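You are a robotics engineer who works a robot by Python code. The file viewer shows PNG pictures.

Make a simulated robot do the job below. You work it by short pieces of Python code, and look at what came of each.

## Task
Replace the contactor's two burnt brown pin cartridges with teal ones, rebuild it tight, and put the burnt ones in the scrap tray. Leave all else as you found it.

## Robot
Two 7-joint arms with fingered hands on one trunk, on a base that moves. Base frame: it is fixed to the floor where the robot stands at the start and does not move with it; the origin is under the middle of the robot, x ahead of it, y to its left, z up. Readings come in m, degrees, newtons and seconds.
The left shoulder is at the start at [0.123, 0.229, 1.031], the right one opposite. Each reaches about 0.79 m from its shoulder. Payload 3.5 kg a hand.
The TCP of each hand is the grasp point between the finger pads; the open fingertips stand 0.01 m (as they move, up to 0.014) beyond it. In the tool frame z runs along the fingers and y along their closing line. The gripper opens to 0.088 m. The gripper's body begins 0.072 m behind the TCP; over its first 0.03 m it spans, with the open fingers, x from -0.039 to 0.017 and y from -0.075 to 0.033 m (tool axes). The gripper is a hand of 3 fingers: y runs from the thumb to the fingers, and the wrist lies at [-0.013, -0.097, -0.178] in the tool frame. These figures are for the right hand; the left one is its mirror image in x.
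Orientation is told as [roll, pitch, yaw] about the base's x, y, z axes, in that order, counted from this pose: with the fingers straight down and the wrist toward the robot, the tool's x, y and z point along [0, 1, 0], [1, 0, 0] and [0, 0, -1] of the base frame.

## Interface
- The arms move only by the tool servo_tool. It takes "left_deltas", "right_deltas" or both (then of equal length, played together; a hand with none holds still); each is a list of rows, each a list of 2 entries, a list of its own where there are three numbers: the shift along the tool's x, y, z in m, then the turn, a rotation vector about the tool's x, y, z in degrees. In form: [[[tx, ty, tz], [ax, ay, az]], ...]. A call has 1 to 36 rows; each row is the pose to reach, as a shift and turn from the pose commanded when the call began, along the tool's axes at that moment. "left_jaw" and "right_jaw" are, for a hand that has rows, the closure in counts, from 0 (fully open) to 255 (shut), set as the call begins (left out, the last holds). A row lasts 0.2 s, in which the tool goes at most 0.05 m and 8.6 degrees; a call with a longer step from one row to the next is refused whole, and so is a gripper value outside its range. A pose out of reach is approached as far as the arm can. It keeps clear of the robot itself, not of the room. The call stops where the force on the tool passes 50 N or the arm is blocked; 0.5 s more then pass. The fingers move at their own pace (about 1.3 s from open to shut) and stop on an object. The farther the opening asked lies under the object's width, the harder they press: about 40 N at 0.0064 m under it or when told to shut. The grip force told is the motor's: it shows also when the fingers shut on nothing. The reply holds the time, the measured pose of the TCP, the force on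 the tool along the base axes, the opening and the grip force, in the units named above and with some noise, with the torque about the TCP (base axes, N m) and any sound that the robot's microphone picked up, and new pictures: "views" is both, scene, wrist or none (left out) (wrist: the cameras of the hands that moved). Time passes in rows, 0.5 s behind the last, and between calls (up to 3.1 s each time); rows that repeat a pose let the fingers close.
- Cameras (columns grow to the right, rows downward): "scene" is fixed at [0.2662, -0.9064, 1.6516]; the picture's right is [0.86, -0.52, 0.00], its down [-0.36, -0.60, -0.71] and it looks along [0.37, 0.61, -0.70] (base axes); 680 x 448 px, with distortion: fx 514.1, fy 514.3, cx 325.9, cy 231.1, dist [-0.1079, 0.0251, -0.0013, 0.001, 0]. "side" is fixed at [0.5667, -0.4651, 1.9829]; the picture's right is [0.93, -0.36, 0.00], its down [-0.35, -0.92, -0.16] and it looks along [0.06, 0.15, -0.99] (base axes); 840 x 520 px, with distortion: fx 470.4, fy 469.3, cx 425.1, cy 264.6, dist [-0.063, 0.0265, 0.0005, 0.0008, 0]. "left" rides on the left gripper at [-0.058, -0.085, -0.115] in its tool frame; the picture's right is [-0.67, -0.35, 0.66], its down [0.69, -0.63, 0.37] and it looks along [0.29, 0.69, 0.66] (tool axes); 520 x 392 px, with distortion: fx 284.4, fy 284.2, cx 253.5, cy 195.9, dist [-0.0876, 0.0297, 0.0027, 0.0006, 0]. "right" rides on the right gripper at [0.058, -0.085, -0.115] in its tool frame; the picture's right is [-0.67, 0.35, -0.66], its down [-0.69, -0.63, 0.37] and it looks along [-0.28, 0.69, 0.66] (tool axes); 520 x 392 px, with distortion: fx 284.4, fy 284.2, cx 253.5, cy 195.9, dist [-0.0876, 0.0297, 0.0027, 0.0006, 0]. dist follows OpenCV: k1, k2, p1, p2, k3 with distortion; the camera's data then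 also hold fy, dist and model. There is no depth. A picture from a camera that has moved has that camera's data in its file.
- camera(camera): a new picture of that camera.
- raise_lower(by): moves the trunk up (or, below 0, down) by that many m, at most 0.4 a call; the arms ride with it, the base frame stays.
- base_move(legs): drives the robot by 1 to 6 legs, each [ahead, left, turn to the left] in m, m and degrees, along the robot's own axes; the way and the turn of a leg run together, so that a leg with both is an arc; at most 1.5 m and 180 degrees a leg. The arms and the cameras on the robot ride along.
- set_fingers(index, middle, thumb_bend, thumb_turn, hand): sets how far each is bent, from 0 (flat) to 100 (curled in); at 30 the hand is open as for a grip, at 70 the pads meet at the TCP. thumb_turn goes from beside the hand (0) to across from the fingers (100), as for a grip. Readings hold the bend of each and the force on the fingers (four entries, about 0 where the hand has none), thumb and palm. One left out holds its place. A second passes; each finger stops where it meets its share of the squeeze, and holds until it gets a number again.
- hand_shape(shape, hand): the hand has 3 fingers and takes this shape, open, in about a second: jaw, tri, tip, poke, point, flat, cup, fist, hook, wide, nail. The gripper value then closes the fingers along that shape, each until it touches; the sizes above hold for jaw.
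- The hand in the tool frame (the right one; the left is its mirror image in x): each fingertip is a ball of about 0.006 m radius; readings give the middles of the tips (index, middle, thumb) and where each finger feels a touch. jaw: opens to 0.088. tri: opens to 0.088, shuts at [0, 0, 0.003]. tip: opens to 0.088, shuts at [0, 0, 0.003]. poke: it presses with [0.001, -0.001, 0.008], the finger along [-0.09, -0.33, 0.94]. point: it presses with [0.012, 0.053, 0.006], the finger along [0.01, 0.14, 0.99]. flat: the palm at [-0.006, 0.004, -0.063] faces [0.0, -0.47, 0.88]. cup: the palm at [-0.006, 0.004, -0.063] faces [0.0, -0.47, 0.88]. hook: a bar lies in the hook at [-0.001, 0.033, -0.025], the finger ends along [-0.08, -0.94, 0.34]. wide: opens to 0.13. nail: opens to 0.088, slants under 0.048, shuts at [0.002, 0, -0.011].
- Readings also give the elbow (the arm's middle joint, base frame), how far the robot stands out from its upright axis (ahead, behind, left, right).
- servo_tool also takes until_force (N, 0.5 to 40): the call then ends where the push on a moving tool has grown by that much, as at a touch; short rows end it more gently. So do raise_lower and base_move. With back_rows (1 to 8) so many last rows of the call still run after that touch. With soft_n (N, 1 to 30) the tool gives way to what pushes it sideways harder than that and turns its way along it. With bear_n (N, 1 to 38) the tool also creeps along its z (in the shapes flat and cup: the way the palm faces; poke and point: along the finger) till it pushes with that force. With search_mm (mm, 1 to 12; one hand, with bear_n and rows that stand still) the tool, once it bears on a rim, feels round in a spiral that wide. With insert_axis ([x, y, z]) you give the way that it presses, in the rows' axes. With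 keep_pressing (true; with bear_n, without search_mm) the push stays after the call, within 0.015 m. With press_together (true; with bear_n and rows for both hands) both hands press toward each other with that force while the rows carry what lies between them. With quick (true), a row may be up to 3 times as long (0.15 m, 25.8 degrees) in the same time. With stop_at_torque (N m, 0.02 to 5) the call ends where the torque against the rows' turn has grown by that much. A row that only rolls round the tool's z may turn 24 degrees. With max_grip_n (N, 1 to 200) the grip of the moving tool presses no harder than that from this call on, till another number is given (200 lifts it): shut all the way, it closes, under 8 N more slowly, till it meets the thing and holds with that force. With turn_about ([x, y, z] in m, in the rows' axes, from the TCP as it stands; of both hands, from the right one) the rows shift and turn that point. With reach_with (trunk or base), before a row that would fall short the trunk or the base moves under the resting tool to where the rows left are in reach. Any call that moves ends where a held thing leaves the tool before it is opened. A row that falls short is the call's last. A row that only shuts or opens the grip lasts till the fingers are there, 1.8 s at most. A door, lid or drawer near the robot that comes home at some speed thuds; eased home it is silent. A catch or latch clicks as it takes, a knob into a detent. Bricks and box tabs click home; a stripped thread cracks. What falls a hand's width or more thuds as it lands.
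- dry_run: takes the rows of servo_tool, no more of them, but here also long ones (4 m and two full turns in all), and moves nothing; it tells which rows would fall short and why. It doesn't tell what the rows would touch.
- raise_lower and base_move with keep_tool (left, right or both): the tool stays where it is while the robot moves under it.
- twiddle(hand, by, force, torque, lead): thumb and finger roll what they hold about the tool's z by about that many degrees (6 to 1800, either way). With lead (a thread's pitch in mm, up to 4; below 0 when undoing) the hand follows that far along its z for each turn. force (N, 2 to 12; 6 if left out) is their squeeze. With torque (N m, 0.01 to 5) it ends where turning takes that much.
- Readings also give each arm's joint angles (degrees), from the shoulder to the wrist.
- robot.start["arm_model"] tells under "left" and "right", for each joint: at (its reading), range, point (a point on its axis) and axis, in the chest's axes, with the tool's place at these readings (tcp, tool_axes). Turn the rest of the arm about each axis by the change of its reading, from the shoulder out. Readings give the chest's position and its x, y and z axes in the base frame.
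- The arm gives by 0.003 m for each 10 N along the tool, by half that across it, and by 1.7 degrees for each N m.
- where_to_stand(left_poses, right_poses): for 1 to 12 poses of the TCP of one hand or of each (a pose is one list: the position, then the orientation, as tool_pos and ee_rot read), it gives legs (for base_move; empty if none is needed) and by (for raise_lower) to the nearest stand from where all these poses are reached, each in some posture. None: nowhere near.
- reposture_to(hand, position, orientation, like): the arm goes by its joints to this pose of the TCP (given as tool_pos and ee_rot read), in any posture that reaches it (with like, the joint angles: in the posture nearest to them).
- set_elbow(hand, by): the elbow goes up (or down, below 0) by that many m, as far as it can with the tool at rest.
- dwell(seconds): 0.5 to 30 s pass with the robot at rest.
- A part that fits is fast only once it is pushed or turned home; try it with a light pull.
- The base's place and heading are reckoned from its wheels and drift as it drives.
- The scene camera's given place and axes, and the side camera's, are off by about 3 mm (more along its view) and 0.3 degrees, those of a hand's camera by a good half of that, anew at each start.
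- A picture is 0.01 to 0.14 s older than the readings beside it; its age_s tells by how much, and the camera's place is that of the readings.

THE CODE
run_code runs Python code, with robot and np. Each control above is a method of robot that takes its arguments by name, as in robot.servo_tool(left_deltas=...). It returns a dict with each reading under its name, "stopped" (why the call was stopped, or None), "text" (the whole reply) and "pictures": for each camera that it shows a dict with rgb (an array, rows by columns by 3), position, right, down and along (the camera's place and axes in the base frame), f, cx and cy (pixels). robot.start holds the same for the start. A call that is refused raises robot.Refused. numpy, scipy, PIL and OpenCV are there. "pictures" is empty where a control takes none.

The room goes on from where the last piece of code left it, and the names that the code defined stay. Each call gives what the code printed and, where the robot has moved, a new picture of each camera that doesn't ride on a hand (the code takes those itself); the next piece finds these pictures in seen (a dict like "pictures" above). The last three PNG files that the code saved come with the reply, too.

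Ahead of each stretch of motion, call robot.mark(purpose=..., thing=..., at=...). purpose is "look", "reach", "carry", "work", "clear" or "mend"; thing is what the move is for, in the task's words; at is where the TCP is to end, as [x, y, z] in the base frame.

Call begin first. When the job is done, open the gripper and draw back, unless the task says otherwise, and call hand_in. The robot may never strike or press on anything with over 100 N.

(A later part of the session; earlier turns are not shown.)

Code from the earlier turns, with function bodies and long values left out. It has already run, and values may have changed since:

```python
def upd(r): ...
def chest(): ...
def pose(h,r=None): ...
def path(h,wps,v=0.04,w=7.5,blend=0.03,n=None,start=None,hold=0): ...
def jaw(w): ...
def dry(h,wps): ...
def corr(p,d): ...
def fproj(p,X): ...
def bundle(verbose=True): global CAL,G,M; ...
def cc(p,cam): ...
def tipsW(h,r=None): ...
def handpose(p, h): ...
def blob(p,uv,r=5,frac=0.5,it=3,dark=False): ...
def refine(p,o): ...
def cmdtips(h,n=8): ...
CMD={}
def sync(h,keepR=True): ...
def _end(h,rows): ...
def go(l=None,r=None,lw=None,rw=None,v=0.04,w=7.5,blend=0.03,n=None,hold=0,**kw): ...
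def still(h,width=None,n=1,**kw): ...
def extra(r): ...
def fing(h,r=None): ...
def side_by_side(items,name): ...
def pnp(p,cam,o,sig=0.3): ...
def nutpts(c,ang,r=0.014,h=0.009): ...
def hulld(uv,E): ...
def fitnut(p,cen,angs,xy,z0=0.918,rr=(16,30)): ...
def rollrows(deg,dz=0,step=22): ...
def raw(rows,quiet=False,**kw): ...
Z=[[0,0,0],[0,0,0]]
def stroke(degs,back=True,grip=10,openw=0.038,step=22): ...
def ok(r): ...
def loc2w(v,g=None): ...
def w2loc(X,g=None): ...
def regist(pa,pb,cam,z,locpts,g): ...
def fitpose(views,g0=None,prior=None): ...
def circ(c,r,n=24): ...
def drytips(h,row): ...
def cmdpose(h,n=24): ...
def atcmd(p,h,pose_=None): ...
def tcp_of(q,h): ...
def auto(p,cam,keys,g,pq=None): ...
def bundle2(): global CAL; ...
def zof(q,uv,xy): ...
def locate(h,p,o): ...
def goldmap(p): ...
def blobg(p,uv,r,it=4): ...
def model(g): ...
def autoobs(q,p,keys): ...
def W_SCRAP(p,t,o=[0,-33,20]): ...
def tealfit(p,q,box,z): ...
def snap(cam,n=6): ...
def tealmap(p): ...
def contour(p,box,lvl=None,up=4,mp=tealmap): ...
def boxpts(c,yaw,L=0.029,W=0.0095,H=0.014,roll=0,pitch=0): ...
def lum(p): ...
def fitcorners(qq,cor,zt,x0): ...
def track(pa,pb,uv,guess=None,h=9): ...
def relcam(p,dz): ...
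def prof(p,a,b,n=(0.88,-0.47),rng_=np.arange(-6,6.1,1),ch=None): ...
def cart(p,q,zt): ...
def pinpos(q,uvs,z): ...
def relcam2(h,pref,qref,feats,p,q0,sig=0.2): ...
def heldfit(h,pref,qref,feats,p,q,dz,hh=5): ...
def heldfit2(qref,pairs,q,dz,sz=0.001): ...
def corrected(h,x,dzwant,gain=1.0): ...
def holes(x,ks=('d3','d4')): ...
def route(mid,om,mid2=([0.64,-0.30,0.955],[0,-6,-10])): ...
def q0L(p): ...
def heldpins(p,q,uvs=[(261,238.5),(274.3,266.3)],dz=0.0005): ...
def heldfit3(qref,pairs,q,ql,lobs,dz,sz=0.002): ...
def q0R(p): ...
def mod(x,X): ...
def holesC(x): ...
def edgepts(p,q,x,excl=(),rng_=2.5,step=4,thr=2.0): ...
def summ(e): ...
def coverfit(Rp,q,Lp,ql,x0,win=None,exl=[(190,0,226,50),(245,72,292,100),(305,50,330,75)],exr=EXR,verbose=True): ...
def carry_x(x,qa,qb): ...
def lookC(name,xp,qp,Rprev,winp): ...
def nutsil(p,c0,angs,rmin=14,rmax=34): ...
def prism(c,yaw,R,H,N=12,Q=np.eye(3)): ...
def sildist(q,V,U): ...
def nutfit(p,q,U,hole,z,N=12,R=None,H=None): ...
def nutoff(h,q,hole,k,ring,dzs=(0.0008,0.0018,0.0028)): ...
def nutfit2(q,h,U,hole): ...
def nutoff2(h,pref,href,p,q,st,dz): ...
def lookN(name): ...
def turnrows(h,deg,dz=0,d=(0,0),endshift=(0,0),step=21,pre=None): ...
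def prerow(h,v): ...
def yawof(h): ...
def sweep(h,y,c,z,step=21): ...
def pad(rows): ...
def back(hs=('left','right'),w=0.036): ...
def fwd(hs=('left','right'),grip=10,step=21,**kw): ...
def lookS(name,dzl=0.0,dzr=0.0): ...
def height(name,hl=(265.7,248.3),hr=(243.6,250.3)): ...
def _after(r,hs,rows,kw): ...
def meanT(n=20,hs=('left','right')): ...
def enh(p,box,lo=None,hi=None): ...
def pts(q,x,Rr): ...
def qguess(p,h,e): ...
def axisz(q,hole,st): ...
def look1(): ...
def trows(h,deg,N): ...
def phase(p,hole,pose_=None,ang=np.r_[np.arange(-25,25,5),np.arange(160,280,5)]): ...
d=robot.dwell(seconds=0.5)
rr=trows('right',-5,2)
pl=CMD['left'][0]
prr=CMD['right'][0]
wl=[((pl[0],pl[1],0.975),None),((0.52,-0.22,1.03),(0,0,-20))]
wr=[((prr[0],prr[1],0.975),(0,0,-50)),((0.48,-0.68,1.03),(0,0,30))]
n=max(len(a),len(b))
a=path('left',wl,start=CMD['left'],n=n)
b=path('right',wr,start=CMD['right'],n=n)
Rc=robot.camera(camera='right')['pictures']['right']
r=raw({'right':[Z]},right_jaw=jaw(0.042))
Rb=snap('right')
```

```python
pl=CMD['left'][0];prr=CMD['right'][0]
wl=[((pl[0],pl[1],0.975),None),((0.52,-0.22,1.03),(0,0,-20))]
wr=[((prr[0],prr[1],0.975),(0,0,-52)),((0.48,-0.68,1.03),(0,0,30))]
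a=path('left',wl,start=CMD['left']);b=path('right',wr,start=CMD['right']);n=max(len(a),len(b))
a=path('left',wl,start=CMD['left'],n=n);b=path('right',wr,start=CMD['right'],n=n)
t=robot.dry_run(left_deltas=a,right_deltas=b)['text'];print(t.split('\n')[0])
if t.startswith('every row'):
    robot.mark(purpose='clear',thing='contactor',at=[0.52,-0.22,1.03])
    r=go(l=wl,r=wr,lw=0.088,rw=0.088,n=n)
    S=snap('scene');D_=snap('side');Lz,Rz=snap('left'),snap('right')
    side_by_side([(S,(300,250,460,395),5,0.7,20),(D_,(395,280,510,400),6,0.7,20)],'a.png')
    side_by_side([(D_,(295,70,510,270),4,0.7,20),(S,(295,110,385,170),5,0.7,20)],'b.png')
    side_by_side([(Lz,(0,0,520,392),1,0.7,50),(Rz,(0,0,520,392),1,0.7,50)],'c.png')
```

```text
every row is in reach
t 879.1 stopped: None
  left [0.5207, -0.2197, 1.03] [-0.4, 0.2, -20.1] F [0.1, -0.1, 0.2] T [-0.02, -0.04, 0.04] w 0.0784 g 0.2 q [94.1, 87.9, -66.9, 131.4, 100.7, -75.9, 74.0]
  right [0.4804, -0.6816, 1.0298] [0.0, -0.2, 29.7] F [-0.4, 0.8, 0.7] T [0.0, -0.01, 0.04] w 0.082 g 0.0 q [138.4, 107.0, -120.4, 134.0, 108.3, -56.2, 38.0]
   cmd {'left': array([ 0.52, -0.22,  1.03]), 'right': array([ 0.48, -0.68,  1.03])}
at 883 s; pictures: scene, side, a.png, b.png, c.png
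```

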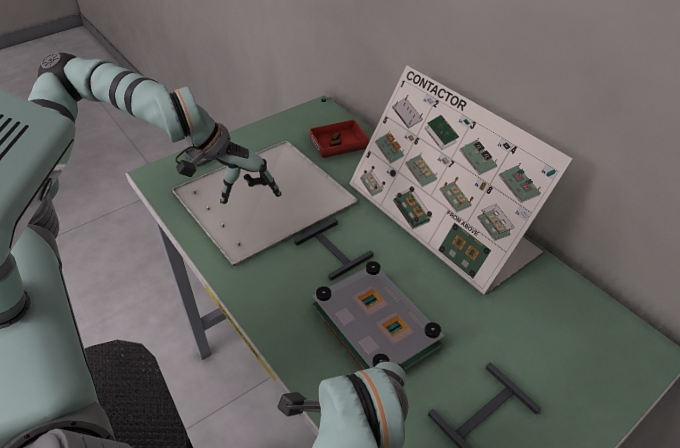

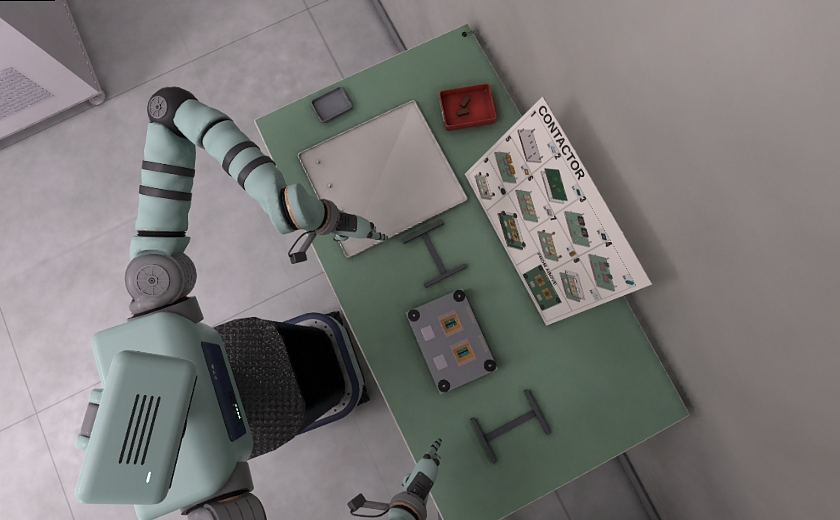

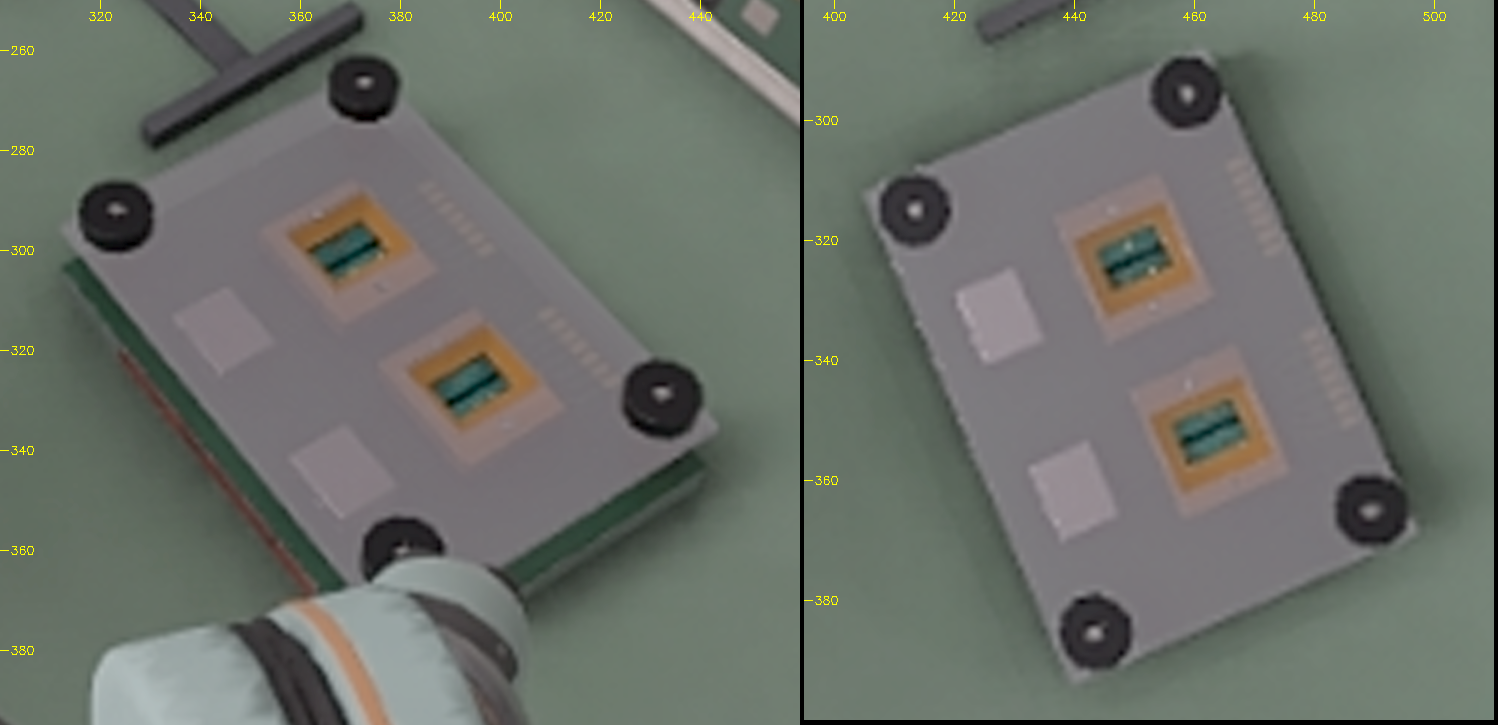

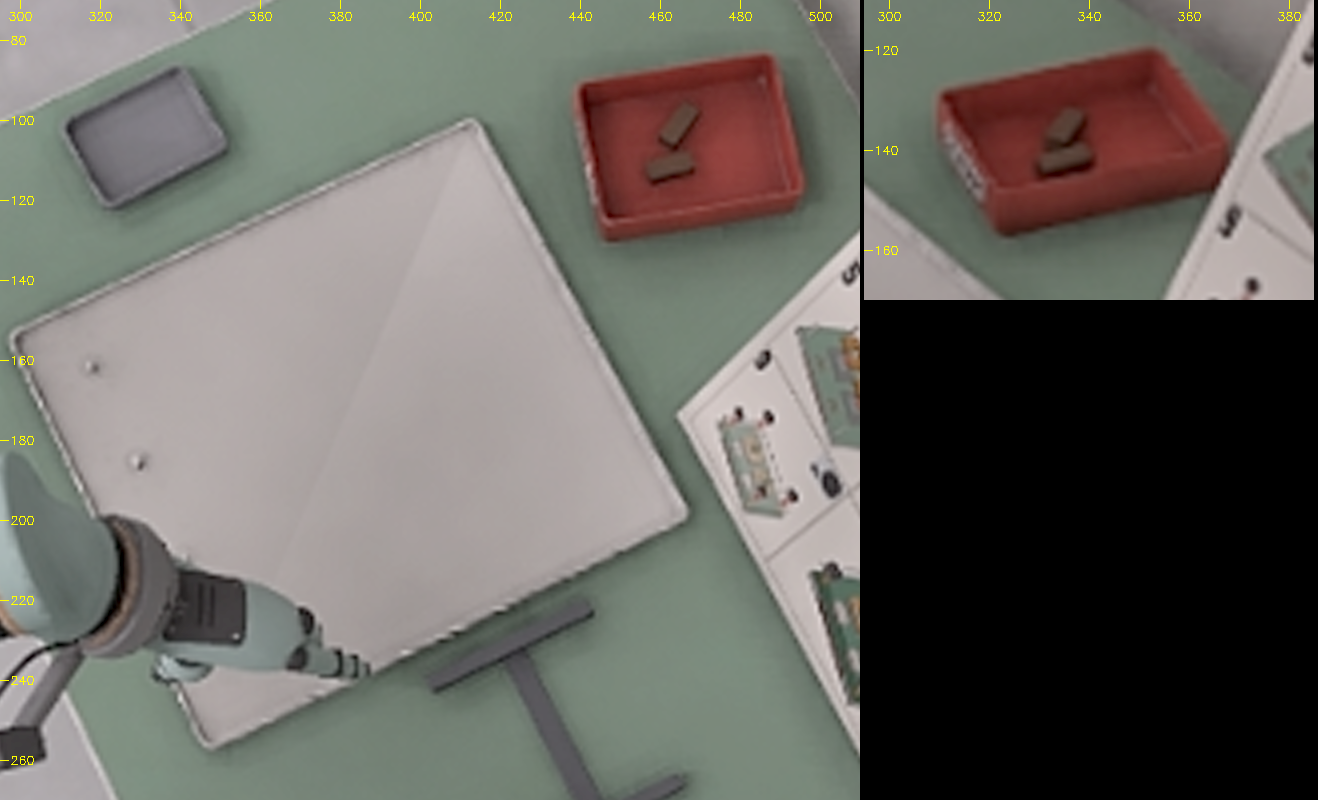

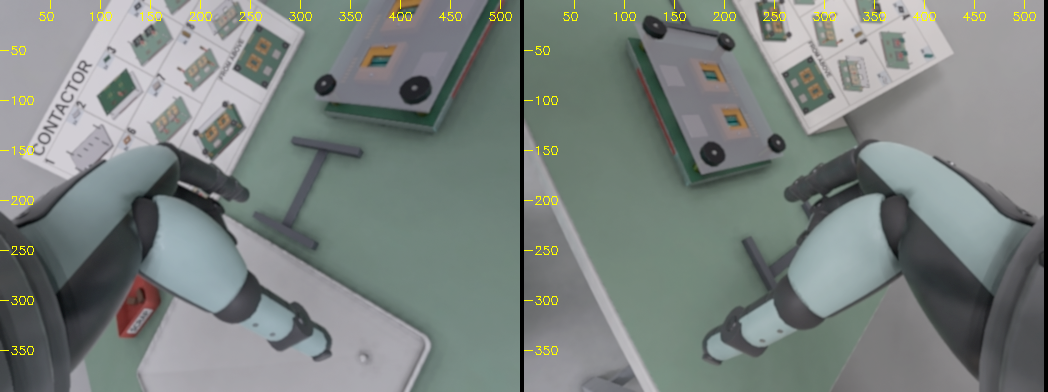

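```python
s0=robot.start['pictures']['side']
side_by_side([(s0,(250,20,700,520),1,0.8,100),(D_,(250,20,700,520),1,0.8,100)],'a.png')
side_by_side([(s0,(395,280,510,400),6,0.7,20),(D_,(395,280,510,400),6,0.7,20)],'b.png')
```

```text
at 883 s; pictures: a.png, b.png
```

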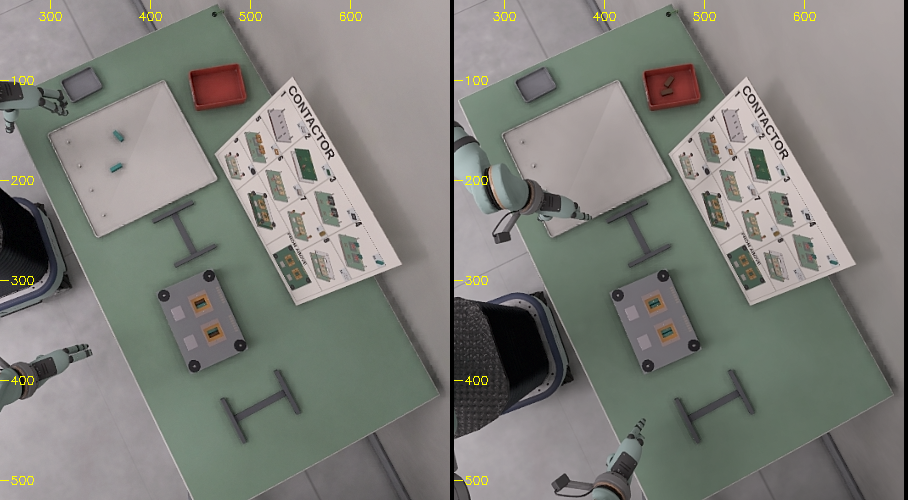

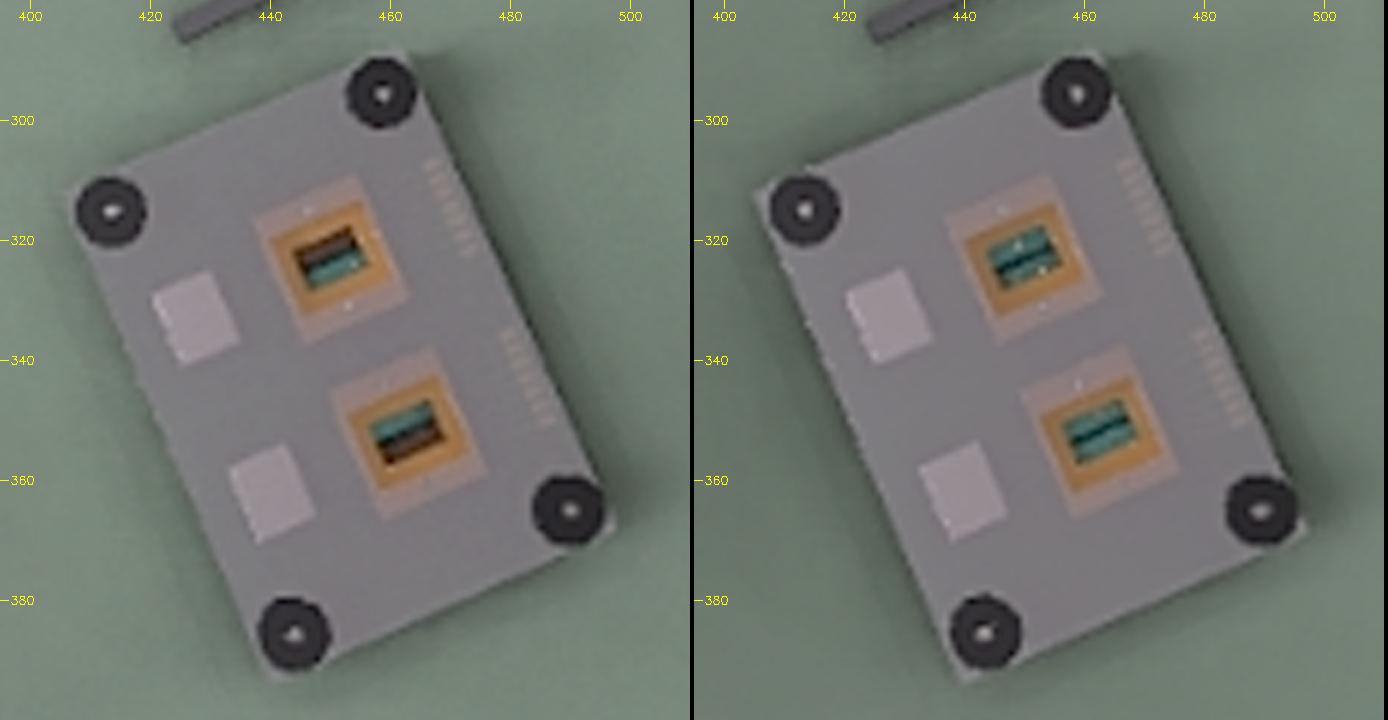

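Request:
hand_in()

```text
Handed in.
```

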